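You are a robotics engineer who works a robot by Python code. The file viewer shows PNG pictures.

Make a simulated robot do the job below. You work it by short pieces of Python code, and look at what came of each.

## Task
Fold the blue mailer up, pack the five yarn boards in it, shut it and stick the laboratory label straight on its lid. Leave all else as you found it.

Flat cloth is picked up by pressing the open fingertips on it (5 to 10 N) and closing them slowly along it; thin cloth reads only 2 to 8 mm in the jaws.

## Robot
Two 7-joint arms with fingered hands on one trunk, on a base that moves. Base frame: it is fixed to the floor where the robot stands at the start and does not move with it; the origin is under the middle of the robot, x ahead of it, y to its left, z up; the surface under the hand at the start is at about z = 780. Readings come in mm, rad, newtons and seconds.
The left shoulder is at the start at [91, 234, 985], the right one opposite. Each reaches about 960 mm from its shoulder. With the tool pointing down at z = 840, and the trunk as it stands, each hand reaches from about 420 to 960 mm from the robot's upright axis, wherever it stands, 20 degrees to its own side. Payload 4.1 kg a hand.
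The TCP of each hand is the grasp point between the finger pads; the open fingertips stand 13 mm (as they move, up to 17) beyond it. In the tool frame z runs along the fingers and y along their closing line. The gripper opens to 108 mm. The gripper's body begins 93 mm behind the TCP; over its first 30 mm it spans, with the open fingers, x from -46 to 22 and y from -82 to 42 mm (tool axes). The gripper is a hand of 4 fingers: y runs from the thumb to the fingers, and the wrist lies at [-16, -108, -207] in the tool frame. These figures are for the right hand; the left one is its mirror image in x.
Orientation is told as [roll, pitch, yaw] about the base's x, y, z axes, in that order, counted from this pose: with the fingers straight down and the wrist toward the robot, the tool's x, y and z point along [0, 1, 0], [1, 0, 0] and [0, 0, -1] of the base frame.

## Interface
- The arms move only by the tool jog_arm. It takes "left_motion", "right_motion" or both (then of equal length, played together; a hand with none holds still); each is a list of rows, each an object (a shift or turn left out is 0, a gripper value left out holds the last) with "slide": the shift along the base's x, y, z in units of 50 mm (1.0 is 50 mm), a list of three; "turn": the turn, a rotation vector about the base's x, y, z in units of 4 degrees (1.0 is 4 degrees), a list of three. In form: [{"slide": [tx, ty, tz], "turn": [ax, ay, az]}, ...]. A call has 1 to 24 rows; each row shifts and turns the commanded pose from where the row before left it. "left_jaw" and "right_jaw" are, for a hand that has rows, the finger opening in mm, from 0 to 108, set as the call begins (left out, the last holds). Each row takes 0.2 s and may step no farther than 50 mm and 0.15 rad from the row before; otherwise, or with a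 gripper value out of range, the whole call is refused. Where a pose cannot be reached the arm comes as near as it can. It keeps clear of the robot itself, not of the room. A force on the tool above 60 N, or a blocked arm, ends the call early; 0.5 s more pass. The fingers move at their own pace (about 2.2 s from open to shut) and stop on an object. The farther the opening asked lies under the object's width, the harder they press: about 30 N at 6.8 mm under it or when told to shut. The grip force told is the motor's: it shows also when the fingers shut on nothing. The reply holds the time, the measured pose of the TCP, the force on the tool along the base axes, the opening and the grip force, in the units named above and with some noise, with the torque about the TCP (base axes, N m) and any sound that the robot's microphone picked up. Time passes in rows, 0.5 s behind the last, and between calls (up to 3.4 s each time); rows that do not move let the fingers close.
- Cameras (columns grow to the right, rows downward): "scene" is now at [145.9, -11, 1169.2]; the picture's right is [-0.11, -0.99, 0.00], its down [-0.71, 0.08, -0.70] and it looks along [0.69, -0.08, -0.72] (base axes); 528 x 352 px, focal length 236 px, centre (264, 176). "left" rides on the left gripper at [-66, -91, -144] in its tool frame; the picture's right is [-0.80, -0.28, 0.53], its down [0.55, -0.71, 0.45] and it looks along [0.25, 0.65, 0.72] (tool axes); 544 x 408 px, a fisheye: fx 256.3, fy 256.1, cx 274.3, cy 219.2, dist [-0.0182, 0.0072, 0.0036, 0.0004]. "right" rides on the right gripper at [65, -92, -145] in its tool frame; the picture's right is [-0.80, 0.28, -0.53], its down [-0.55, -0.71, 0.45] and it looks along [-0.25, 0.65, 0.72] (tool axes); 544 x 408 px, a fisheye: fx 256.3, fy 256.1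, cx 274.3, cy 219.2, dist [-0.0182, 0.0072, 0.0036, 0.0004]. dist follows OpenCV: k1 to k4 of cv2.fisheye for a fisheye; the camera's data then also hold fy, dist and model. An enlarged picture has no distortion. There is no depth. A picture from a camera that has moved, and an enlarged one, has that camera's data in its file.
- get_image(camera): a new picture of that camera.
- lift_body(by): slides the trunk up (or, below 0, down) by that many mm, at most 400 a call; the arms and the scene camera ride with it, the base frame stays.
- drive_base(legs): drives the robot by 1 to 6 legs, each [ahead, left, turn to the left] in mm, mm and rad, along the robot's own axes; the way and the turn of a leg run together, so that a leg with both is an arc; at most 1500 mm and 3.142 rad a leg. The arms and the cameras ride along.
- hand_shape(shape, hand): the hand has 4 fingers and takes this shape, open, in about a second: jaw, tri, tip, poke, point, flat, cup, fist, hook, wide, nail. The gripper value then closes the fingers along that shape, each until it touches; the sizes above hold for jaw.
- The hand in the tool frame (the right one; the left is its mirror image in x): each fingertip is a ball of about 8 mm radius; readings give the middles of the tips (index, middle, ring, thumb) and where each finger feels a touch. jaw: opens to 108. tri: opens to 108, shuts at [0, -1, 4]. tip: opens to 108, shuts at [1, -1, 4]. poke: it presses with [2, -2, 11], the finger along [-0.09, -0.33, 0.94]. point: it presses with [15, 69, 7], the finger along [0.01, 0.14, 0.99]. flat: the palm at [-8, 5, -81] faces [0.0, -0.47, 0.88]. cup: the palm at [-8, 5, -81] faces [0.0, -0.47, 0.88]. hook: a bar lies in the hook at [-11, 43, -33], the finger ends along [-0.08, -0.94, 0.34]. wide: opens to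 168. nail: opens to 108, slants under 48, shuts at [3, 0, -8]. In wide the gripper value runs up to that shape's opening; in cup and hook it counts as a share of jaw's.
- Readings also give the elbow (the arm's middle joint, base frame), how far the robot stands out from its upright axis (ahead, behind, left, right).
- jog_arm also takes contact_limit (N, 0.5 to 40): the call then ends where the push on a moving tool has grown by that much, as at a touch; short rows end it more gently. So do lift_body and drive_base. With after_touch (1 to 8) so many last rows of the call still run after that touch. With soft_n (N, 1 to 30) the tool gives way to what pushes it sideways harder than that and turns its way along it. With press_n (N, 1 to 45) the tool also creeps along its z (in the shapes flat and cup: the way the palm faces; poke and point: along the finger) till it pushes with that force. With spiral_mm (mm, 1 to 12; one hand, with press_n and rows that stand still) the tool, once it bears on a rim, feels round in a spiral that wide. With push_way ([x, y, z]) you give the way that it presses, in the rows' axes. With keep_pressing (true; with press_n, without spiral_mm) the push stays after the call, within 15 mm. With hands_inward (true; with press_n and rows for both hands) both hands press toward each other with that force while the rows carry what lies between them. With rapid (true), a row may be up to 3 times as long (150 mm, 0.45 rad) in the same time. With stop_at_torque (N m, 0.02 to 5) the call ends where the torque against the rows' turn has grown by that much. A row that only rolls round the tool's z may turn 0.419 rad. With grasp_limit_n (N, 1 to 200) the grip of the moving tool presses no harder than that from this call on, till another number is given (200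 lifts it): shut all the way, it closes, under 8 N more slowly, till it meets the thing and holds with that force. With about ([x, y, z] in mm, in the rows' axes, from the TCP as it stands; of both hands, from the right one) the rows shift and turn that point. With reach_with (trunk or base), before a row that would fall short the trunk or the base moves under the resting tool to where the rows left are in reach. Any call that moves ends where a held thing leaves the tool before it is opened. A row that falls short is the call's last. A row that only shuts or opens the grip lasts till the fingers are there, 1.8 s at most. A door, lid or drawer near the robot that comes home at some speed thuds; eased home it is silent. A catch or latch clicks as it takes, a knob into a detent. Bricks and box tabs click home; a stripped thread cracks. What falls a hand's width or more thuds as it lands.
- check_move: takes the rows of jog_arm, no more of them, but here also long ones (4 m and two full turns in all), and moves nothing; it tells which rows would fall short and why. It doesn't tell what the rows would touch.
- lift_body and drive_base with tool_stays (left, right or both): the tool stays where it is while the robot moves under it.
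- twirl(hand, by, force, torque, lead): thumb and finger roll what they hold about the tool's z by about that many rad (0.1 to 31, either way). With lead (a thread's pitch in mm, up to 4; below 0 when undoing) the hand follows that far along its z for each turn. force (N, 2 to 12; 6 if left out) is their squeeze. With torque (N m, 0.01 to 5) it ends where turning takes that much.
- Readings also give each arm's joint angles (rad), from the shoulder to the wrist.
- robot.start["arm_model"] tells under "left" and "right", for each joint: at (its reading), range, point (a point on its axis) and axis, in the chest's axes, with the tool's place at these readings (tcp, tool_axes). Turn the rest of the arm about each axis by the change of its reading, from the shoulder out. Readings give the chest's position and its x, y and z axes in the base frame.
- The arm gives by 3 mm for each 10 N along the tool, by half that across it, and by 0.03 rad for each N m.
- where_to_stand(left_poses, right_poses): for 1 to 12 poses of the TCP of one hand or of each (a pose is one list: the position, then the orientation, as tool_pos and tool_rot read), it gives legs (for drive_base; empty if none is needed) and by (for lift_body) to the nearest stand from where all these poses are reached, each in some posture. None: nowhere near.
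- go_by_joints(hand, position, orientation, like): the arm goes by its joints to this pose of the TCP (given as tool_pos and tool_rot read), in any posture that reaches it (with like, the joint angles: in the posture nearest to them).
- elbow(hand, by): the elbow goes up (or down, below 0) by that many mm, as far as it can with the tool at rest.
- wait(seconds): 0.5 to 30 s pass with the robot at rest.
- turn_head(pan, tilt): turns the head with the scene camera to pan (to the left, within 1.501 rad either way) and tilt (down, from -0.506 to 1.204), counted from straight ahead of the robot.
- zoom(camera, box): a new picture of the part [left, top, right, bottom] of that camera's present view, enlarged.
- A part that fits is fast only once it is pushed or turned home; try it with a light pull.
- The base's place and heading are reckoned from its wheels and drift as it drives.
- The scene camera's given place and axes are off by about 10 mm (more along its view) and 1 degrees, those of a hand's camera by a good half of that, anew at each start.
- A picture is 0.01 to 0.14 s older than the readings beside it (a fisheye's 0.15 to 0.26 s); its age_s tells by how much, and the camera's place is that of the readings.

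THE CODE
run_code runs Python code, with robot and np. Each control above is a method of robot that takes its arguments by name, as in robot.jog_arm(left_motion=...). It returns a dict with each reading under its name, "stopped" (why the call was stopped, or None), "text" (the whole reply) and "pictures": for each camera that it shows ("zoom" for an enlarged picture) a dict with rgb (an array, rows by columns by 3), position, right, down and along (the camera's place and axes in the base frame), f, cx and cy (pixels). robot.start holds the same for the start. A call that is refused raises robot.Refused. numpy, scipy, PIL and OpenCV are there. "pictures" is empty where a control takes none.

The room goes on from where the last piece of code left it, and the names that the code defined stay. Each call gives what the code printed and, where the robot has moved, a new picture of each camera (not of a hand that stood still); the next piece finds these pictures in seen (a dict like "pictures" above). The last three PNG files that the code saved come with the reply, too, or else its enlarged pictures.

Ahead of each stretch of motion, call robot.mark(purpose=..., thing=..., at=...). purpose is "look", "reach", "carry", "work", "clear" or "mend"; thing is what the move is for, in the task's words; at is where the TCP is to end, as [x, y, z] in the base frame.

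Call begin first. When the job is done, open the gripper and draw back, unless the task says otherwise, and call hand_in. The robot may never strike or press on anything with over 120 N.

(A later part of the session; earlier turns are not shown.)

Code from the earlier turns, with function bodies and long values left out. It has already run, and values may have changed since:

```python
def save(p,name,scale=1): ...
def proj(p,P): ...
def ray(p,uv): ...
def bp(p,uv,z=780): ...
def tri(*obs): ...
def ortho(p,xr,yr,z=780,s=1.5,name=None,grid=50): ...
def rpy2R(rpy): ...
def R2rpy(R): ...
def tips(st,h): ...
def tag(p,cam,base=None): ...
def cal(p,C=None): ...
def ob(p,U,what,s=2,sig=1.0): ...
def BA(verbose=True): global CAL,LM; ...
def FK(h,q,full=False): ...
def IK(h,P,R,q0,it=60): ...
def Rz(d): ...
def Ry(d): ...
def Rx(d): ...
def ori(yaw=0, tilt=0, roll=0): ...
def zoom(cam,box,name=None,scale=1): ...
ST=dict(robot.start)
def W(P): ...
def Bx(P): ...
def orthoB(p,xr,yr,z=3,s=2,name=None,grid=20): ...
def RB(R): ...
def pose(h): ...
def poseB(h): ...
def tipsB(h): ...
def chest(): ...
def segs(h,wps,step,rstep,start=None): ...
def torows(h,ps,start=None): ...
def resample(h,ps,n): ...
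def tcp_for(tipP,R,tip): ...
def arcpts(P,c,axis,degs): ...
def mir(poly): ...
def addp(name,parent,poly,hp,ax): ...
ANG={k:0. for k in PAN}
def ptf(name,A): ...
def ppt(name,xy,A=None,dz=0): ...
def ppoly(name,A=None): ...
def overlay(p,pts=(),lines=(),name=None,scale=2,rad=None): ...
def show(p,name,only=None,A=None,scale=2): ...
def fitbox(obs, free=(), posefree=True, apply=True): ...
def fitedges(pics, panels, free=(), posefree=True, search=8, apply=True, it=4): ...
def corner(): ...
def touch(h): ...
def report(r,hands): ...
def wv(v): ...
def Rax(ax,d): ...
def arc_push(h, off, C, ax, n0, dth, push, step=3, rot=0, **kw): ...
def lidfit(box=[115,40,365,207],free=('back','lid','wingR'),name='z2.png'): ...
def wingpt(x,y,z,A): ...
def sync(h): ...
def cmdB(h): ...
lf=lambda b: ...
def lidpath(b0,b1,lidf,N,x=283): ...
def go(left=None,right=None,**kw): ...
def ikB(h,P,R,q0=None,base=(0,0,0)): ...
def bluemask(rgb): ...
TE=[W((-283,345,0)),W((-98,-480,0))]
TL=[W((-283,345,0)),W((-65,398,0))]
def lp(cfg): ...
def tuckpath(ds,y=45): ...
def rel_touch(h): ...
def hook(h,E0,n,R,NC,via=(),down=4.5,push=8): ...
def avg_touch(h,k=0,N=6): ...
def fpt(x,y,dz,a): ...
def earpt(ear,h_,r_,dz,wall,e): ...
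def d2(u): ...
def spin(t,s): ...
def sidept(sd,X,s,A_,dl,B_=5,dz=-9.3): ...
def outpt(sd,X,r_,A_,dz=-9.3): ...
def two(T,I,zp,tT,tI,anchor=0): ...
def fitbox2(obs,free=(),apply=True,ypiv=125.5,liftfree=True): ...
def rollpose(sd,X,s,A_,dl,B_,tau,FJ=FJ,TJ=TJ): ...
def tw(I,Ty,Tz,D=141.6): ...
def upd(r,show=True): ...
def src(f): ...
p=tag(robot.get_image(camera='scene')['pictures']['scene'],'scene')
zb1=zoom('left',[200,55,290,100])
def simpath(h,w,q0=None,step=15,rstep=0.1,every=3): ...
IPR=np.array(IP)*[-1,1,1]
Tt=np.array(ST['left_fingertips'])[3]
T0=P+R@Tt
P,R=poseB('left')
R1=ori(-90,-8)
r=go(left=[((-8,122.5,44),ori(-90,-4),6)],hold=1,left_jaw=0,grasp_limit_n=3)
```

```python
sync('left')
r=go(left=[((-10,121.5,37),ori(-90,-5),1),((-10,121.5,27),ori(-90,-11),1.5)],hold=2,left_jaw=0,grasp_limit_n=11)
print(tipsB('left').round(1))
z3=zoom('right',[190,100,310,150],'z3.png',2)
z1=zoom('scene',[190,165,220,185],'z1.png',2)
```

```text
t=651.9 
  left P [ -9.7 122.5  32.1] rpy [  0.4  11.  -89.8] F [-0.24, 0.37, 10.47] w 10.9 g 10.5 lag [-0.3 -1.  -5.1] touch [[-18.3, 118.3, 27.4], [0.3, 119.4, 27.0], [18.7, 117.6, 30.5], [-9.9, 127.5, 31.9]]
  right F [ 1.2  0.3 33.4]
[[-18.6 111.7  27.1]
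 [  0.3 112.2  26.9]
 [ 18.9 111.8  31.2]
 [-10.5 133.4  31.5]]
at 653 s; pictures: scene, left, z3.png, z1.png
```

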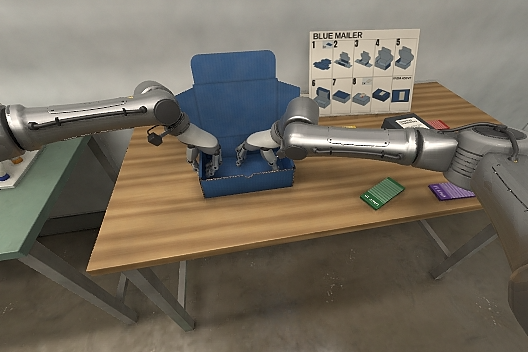

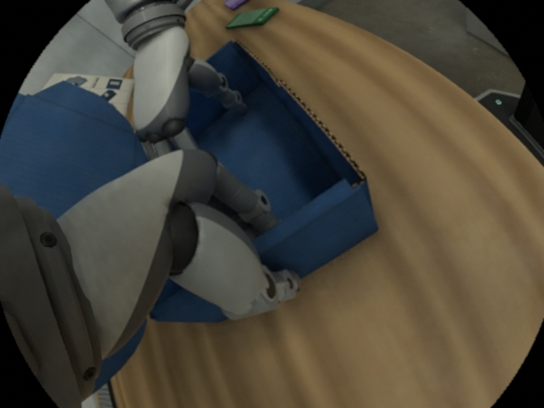

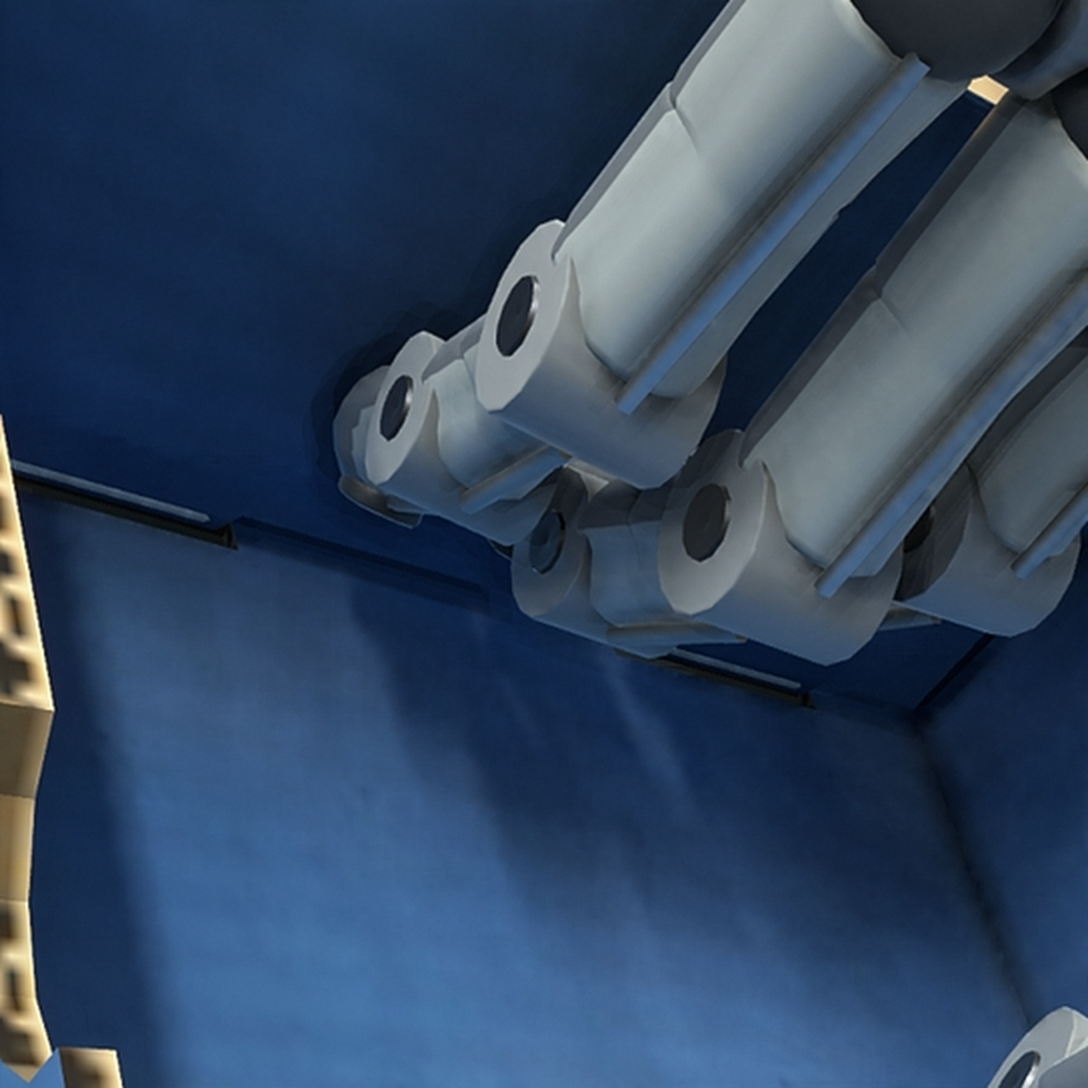

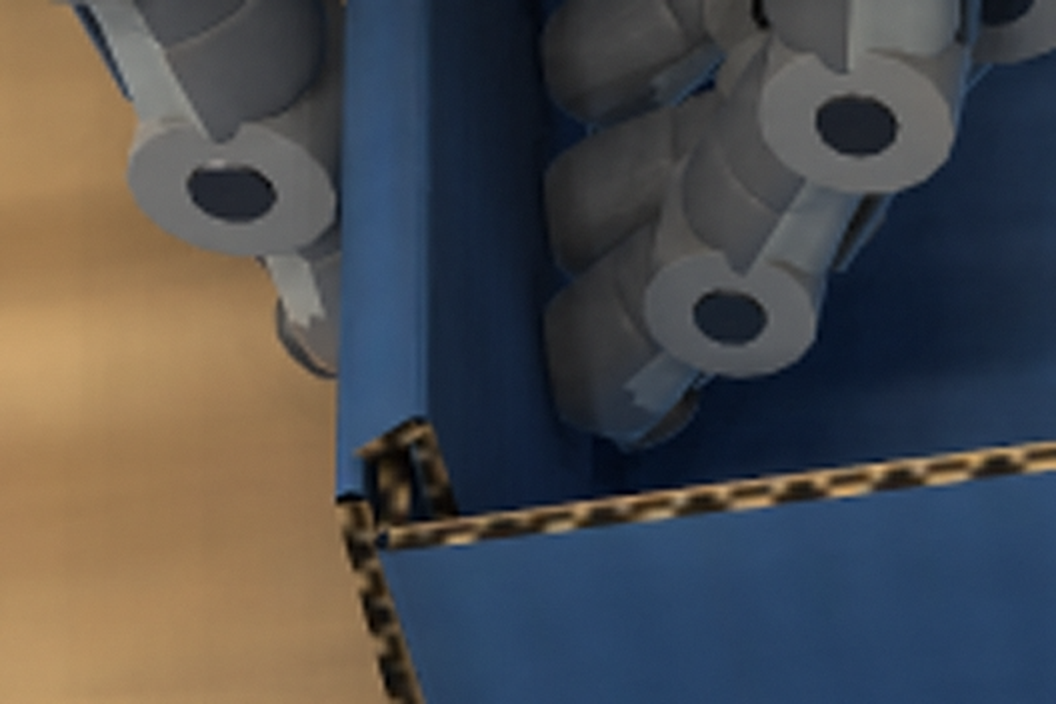

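```python
sync('right'); P,R=poseB('right'); Rk=ori(5,17)
Pk=tcp_for((-68,119,100),Rk,IPR); print(Pk,ikB('right',Pk,Rk))
robot.mark(purpose='reach',thing='top of the left side wall',at=W(Pk+[0,0,-10]).tolist())
r=go(right=[(P+[0,-2,25],R,14),((-14,-42,105),ori(45,4),28),((-50,-25,125),ori(22,12),30)],quiet=True)
r=upd(robot.hand_shape(shape='poke',hand='right'),False); sync('right'); print(ST['right_fingertips'])
r=go(right=[(tcp_for((-76,70,112),Rk,IPR),Rk,30)])
print(tipsB('left').round(1))
z1=zoom('scene',[170,135,260,195],'z1.png',2)
z2=zoom('right',[200,130,360,290],'z2.png',2)
```

```text
[-68.3 116.  103.1] (array([ 1.2,  0.4, -1.3,  2. ,  0.3, -1.7,  1.6]), 'err 0/0 margin 0.31(j6) elbow [-236. -248.  205.] wrist [-230.   85.  269.]')
[[1.7, 4.2, 4.1], [-10.6, -3.1, -45.7], [-28.5, -8.6, -55.3], [7.4, -0.7, -42.6]]
t=658.1 
  left F [-1.5  0.3  8.4]
  right P [-77.5  67.6 114. ] rpy [ -0.2 -17.1   5.2] F [0.71, 0.38, -0.7] w 0.0 g 0.0 lag [ 1.3 -0.7  1.1] touch None
[[-17.4 113.2  23.4]
 [  1.6 113.2  24.8]
 [ 20.2 112.8  27.9]
 [ -9.2 134.3  29.4]]
at 658 s; pictures: scene, right, z1.png, z2.png
```

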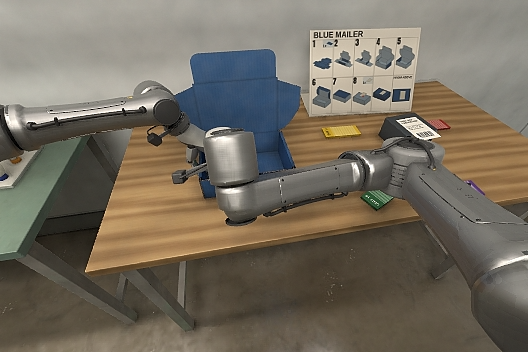

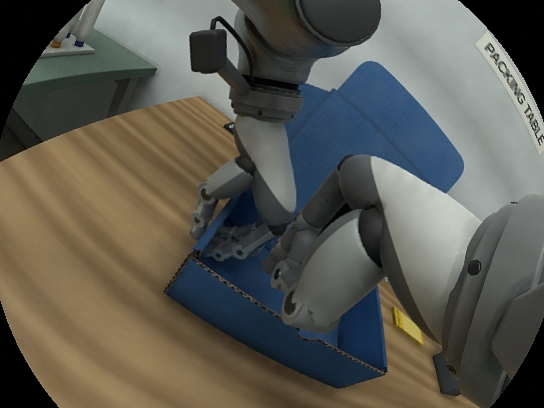

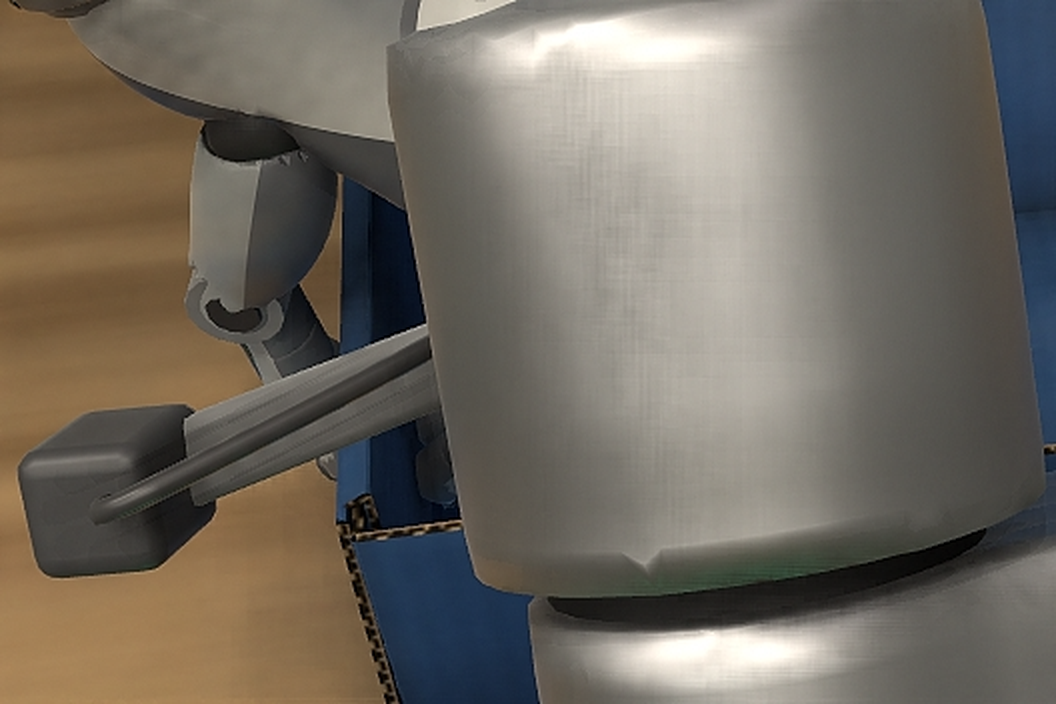

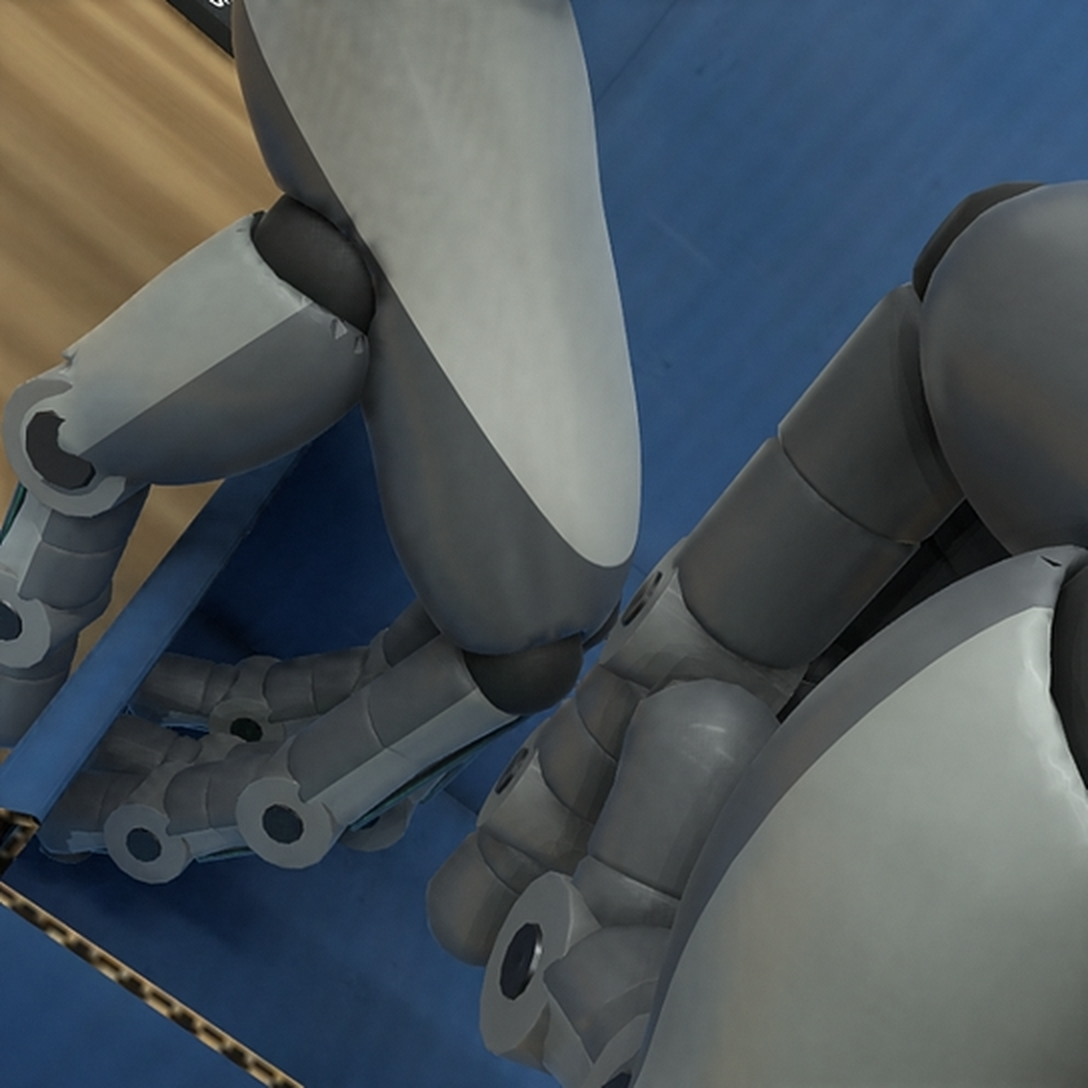

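```python
ANG.update(outL=90,spineL=68,inL=112,front=86,back=84)
z2=zoom('right',[150,220,250,320],'z2.png',2)
pr=tag(robot.get_image(camera='right')['pictures']['right'],'right'); show(pr,'r.png',only=['outL','spineL','front','back','outR','lid']); show(z2,'z3.png',only=['outL','spineL','front'])
print(ST['right_fingertips'])
```

```text
[[2.2, 0.7, 3.1], [-10.2, -3.2, -50.1], [-26.9, -7.5, -60.5], [6.4, -3.5, -44.7]]
at 658 s; pictures: z2.png, r.png, z3.png
```

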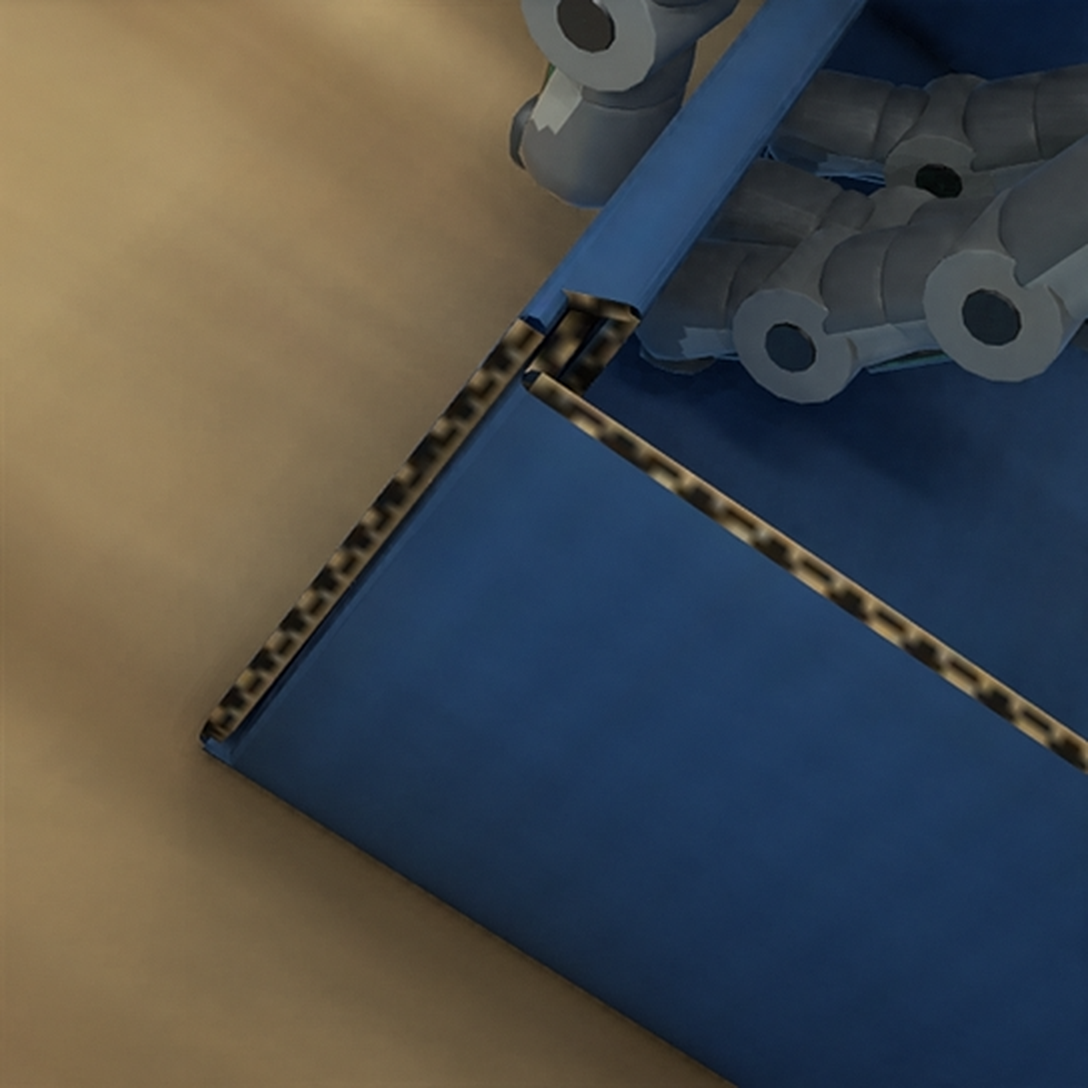

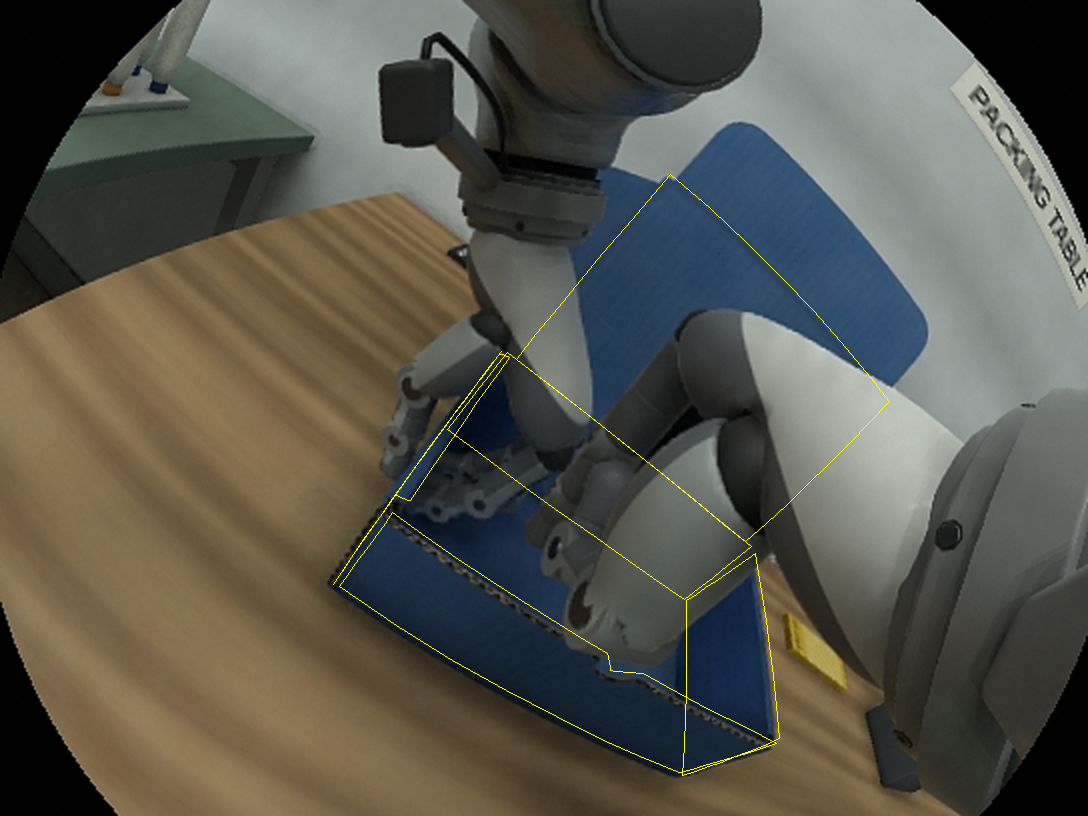

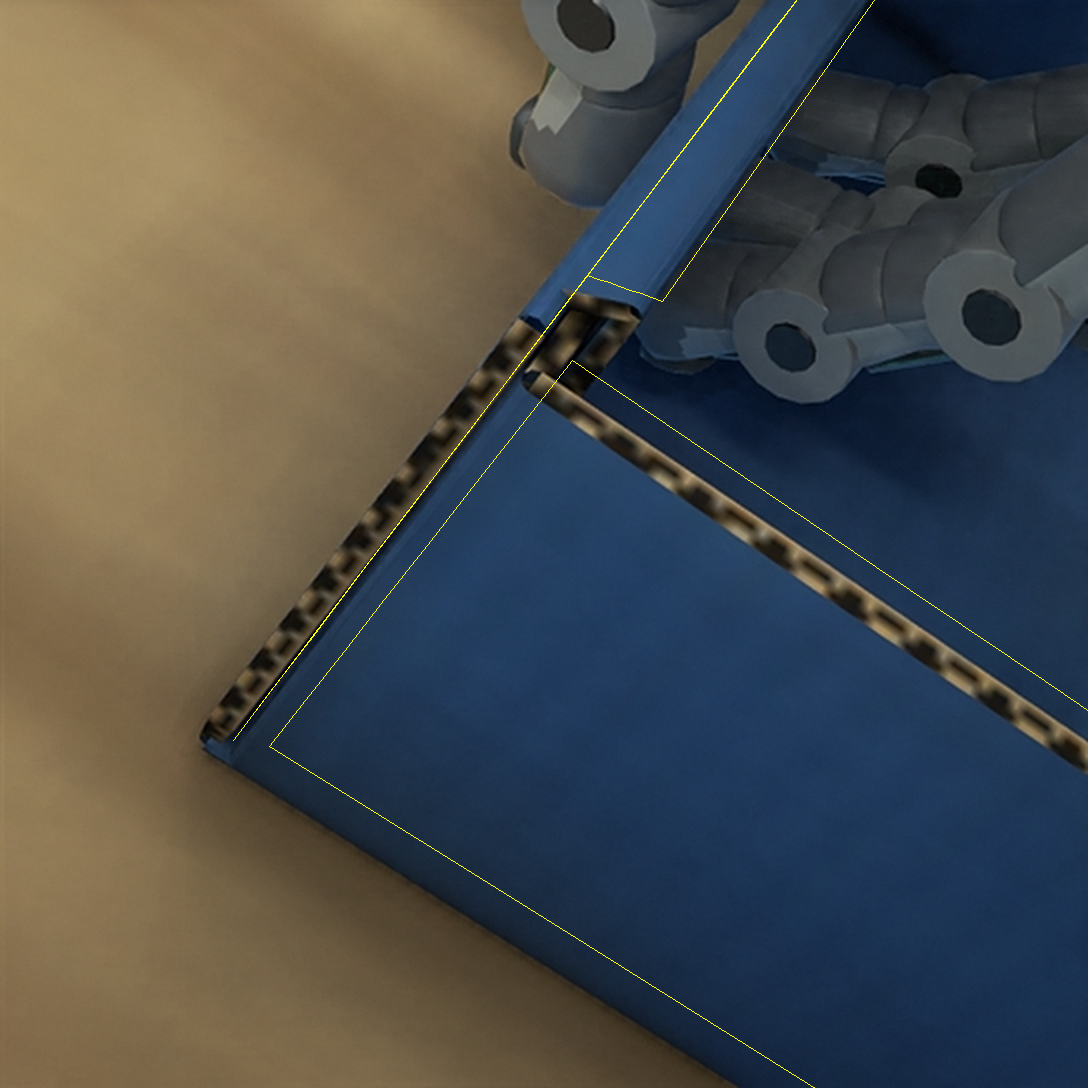

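```python
IPR=np.array(ST['right_fingertips'][0]); sync('right')
b=np.array([-68,119.8,91.4])
robot.mark(purpose='work',thing='top of the left side wall',at=W(tcp_for(b,Rk,IPR)).tolist())
r=go(right=[(tcp_for(b+[-2,-6,14],Rk,IPR),Rk,16),(tcp_for(b+[0,0,7],Rk,IPR),Rk,6),(tcp_for(b+[0,0,-5],Rk,IPR),Rk,2.5)],contact_limit=3)
print(tipsB('right')[0].round(1),touch('right'))
z2=zoom('right',[200,180,330,310],'z2.png',2)
```

```text
t=662.0 stopped in row 10 (right hand): the force on the tool changed by as much as was asked; the commanded pose now lies on the row's line, as far along as the tool got
  left F [-0.2  0.5  2.5]
  right P [-68.6 118.1  94.2] rpy [ -0.2 -17.    4.8] F [-0.22, 0.02, 1.5] w 0.0 g 0.1 lag [ 0.1  0.  -0.4] touch None
[-67.5 120.3  91.9] None
at 662 s; pictures: scene, right, z2.png
```

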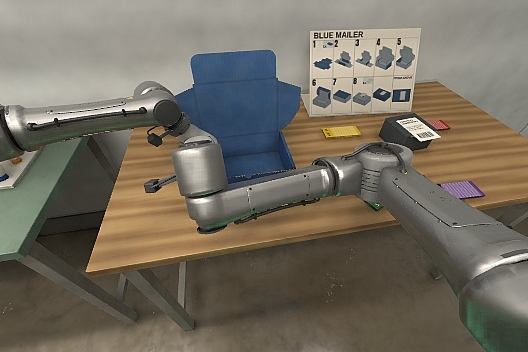

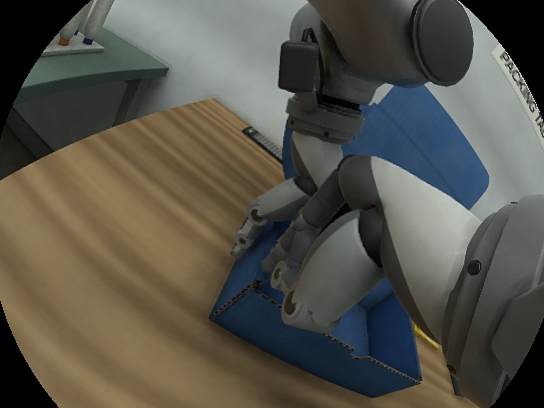

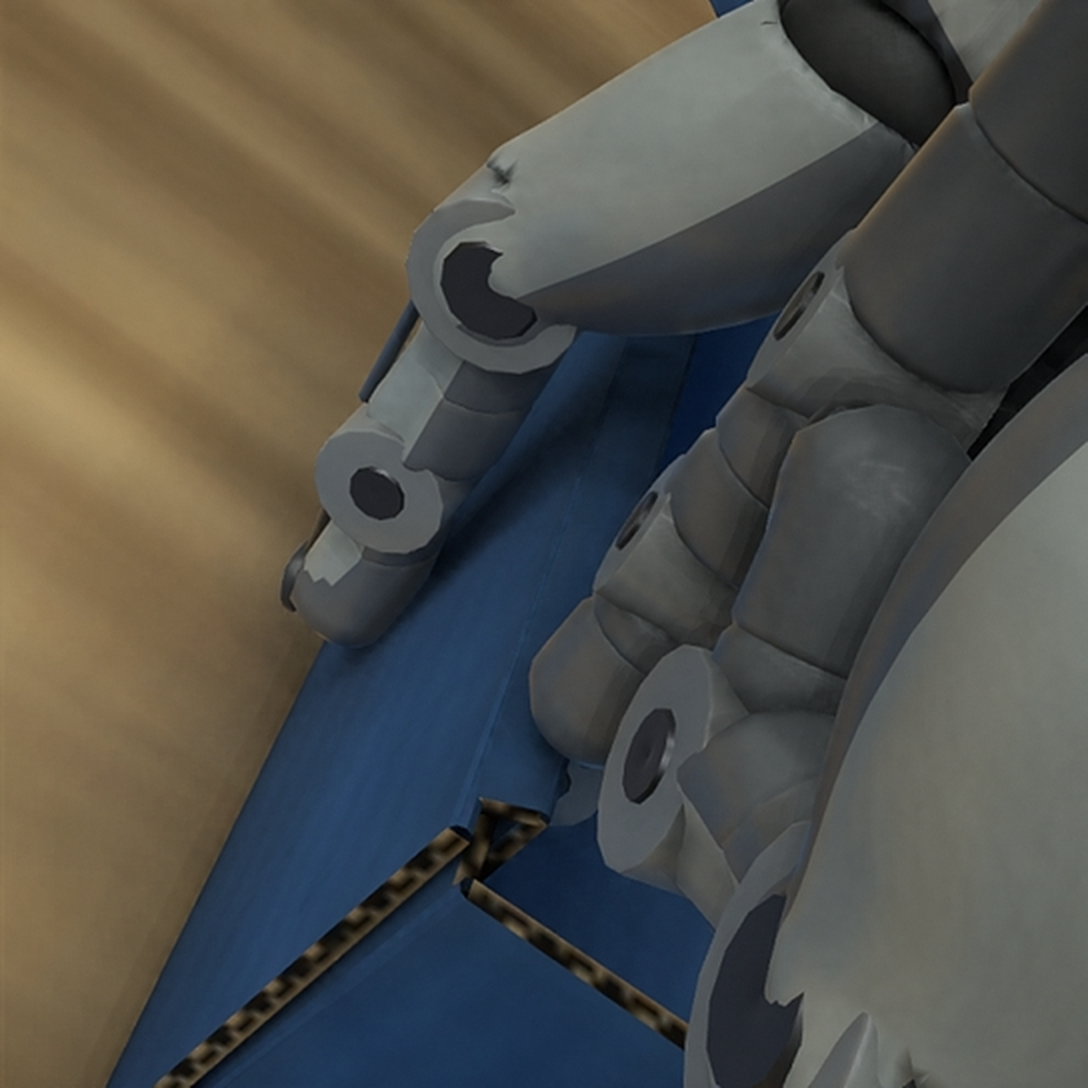

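```python
P,R=cmdB('right')
r=go(right=[(P+[0,0,-4],R,2)],hold=5,press_n=22,push_way=[0,0,-1],keep_pressing=True)
print(tipsB('right')[0].round(1),r.get('heard'))
z2=zoom('right',[230,240,290,300],'z2.png',2)
```

```text
t=663.9 
  left F [1.6 0.6 0.8]
  right P [-70.7 118.1  91.8] rpy [  0.1 -17.8   4.7] F [-1.26, -2.49, 21.41] w 0.0 g 0.1 lag [ 1.1  0.5 -6.2] touch [[-62.4, 119.8, 82.7], None, None, None]
[-69.5 120.3  89.5] None
at 664 s; pictures: scene, z2.png
```

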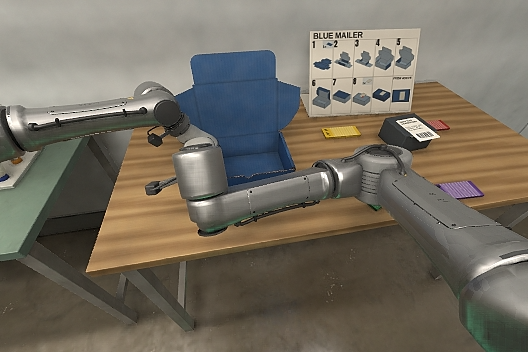

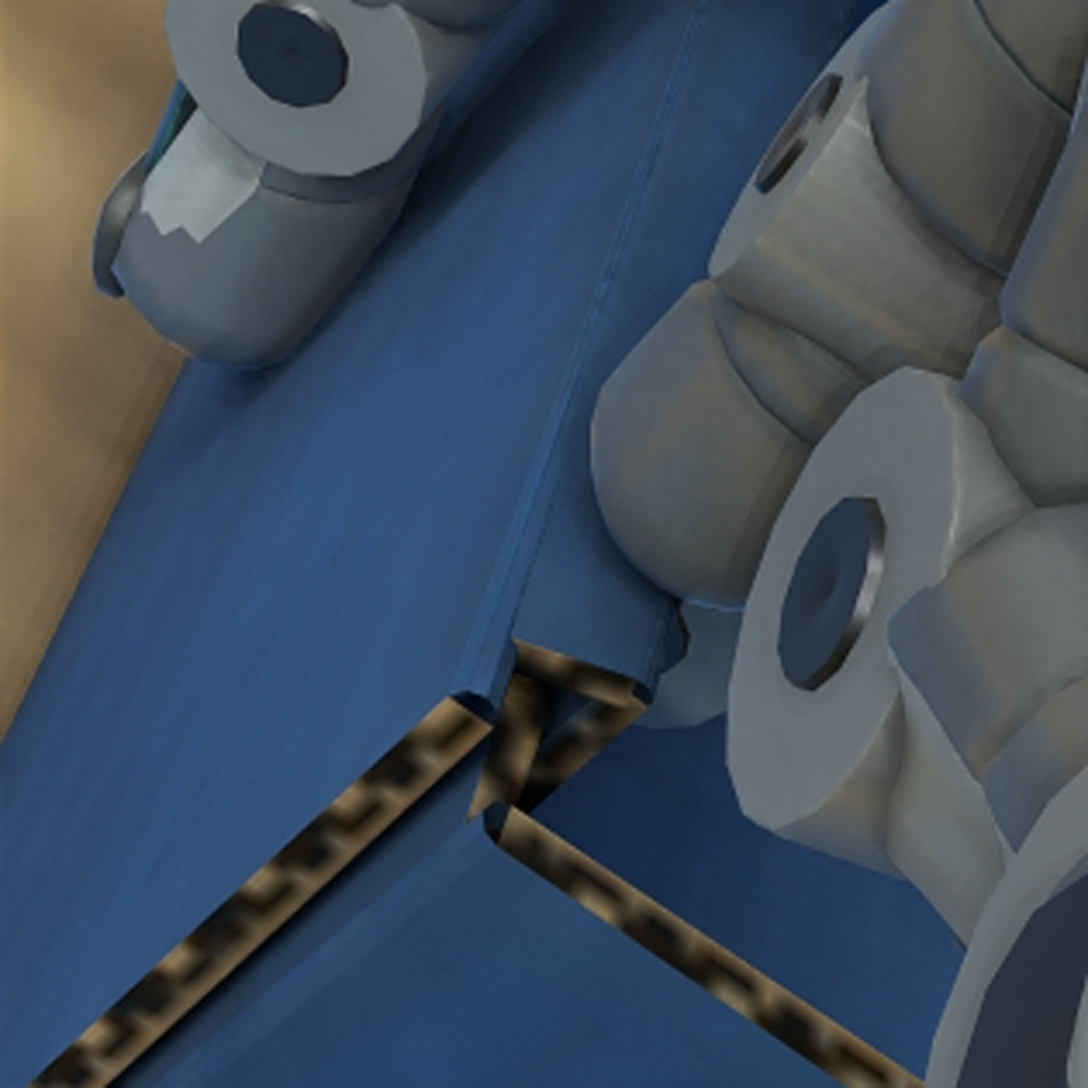

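```python
sync('left'); Pl,Rl=poseB('left')
r=go(left=[(Pl,Rl)],hold=5,left_jaw=0,grasp_limit_n=4); print(tipsB('right')[0].round(1),tipsB('left').round(1))
z2=zoom('right',[230,240,290,300],'z2.png',2)
```

```text
HEARD: click, click at 665.6
t=665.6 heard: click, click
  left P [ -9.  122.7  30.5] rpy [  0.2  10.9 -89.9] F [0.9, 0.1, 0.43] w 8.6 g 3.7 lag [ 0.3  1.  -0.3] touch [[-17.9, 117.7, 23.6], [1.1, 117.3, 23.6], [18.8, 118.1, 27.1], [-10.2, 127.6, 30.6]]
  right F [-0.6 -2.2 20.2]
[-67.9 122.4  88.1] [[-18.1 111.7  24.7]
 [  0.7 110.8  24.4]
 [ 18.7 112.   27.8]
 [ -9.4 134.7  30.3]]
at 666 s; pictures: scene, z2.png
```

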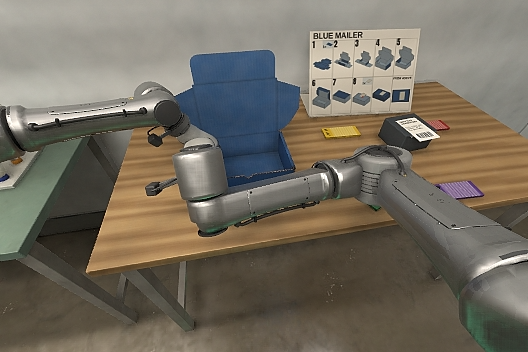

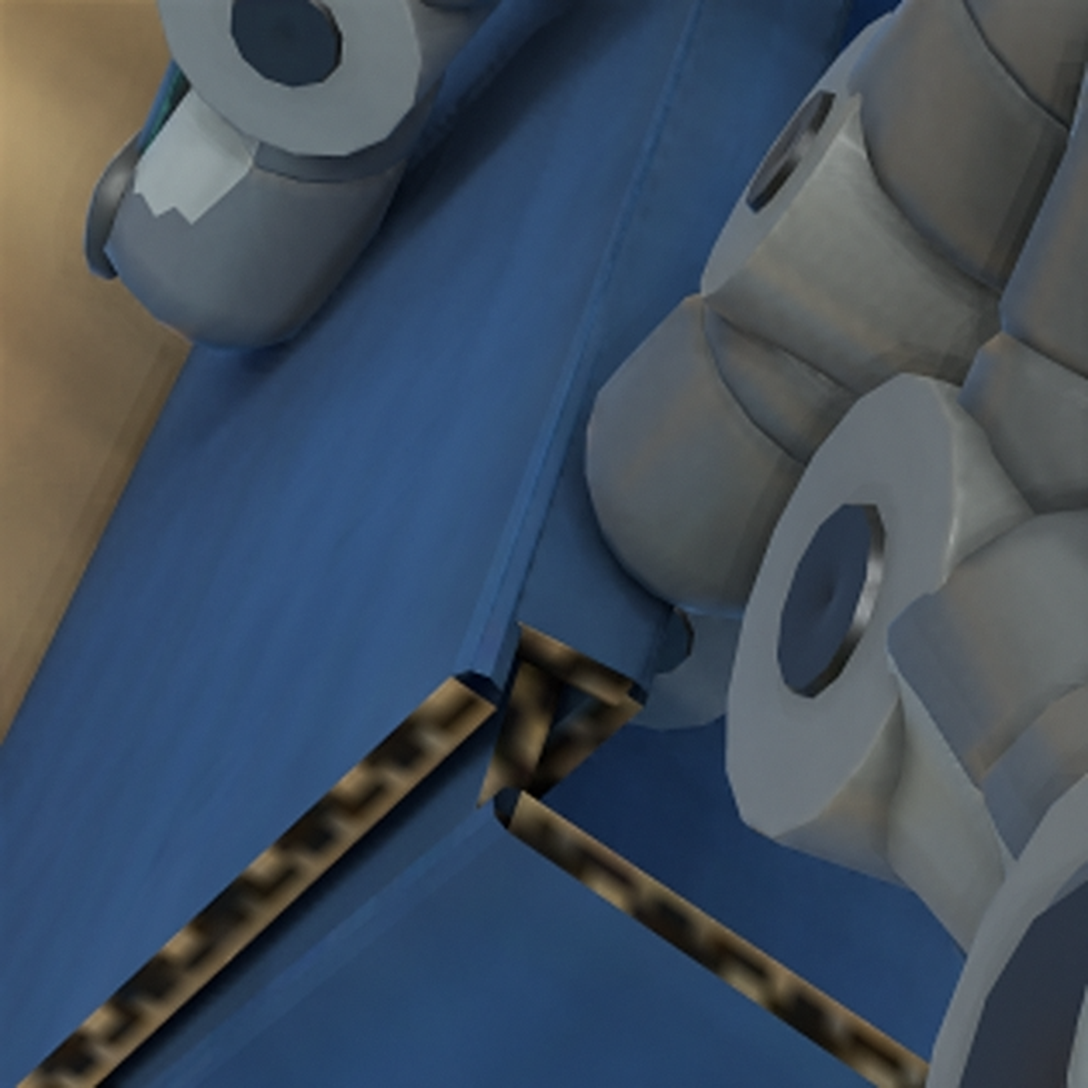

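```python
print(r['text'])
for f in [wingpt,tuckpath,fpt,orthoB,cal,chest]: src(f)
print({k:np.round(v).tolist() for k,v in LM.items()})
print('TE',Bx(np.array(TE)).round(),'TL',Bx(np.array(TL)).round(),'chest',Bx(chest()[0]))
```

```text
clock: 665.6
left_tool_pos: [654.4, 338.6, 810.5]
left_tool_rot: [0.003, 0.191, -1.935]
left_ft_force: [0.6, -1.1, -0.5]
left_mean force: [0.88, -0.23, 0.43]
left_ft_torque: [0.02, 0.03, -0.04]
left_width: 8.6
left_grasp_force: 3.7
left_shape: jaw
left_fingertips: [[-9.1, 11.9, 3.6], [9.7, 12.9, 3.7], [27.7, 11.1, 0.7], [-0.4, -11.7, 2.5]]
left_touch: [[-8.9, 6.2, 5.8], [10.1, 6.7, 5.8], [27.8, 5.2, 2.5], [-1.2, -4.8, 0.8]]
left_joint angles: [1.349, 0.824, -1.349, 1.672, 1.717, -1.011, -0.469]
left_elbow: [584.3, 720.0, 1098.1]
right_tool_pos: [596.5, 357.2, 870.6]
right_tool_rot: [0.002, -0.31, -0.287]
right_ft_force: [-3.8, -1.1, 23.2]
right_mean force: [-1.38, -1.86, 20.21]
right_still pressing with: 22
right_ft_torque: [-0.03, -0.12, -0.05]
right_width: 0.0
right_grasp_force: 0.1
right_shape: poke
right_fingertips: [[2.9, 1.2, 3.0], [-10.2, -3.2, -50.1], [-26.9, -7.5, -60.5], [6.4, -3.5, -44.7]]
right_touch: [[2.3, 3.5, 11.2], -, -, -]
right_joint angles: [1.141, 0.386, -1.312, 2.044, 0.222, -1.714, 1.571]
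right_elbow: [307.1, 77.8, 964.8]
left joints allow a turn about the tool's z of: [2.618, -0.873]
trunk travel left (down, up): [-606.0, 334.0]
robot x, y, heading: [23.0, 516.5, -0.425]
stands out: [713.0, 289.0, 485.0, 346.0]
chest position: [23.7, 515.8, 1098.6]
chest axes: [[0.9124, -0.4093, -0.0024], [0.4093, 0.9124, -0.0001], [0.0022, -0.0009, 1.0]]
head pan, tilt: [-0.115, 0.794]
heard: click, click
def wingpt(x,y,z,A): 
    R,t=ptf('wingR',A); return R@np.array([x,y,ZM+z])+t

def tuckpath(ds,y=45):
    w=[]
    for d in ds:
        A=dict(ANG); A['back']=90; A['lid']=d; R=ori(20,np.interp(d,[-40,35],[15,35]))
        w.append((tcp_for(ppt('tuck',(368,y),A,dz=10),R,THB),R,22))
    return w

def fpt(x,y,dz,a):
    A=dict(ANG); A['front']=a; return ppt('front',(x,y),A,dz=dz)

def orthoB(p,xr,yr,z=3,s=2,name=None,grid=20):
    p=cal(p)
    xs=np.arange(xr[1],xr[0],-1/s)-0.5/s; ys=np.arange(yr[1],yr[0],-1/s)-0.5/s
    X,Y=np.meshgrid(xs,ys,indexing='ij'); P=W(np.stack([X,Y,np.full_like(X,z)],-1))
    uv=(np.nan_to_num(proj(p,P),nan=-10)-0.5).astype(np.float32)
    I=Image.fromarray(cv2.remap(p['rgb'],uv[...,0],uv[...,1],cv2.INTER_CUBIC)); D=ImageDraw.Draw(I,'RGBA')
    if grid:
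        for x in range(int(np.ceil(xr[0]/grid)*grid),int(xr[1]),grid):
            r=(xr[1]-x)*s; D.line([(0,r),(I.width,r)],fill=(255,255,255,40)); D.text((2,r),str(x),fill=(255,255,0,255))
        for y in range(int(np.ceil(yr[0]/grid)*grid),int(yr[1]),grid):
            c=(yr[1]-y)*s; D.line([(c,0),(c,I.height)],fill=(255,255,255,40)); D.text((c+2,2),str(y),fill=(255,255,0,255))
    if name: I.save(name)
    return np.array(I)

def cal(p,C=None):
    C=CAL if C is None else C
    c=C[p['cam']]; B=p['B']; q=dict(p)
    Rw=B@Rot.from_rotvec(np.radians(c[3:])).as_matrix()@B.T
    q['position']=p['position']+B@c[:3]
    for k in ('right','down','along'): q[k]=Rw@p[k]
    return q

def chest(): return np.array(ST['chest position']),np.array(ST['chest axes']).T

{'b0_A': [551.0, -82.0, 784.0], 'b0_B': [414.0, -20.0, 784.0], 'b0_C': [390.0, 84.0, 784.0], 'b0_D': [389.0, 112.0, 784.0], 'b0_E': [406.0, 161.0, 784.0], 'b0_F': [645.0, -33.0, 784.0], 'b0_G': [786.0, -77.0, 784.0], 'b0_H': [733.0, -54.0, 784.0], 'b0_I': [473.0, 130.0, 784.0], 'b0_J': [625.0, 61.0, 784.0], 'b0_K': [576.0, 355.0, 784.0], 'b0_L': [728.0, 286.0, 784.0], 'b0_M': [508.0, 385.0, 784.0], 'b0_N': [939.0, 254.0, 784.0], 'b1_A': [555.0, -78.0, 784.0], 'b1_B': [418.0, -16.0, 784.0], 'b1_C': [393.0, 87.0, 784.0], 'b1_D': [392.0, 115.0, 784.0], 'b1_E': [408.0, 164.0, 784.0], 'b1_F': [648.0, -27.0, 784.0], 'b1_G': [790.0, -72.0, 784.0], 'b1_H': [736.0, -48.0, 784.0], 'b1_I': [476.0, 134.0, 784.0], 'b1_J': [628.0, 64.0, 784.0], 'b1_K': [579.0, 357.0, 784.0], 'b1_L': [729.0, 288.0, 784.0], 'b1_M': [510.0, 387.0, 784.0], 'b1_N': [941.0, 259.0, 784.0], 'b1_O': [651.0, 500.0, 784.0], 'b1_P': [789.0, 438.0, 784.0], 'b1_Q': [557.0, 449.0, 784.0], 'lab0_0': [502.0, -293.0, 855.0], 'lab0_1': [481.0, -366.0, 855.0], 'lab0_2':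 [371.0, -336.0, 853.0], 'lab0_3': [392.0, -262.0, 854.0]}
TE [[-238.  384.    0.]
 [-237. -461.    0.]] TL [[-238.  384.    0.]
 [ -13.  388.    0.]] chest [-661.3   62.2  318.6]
at 666 s; pictures: none, as the robot has not moved
```

```python
o=orthoB(p,(-260,300),(-850,-250),z=10,s=1.8,name='o.png',grid=50)
o=orthoB(zb1,(300,520),(40,320),z=10,s=3,name='o2.png',grid=20)
save(zb1,'zb.png',2)
```

```text
at 666 s; pictures: o.png, o2.png, zb.png
```

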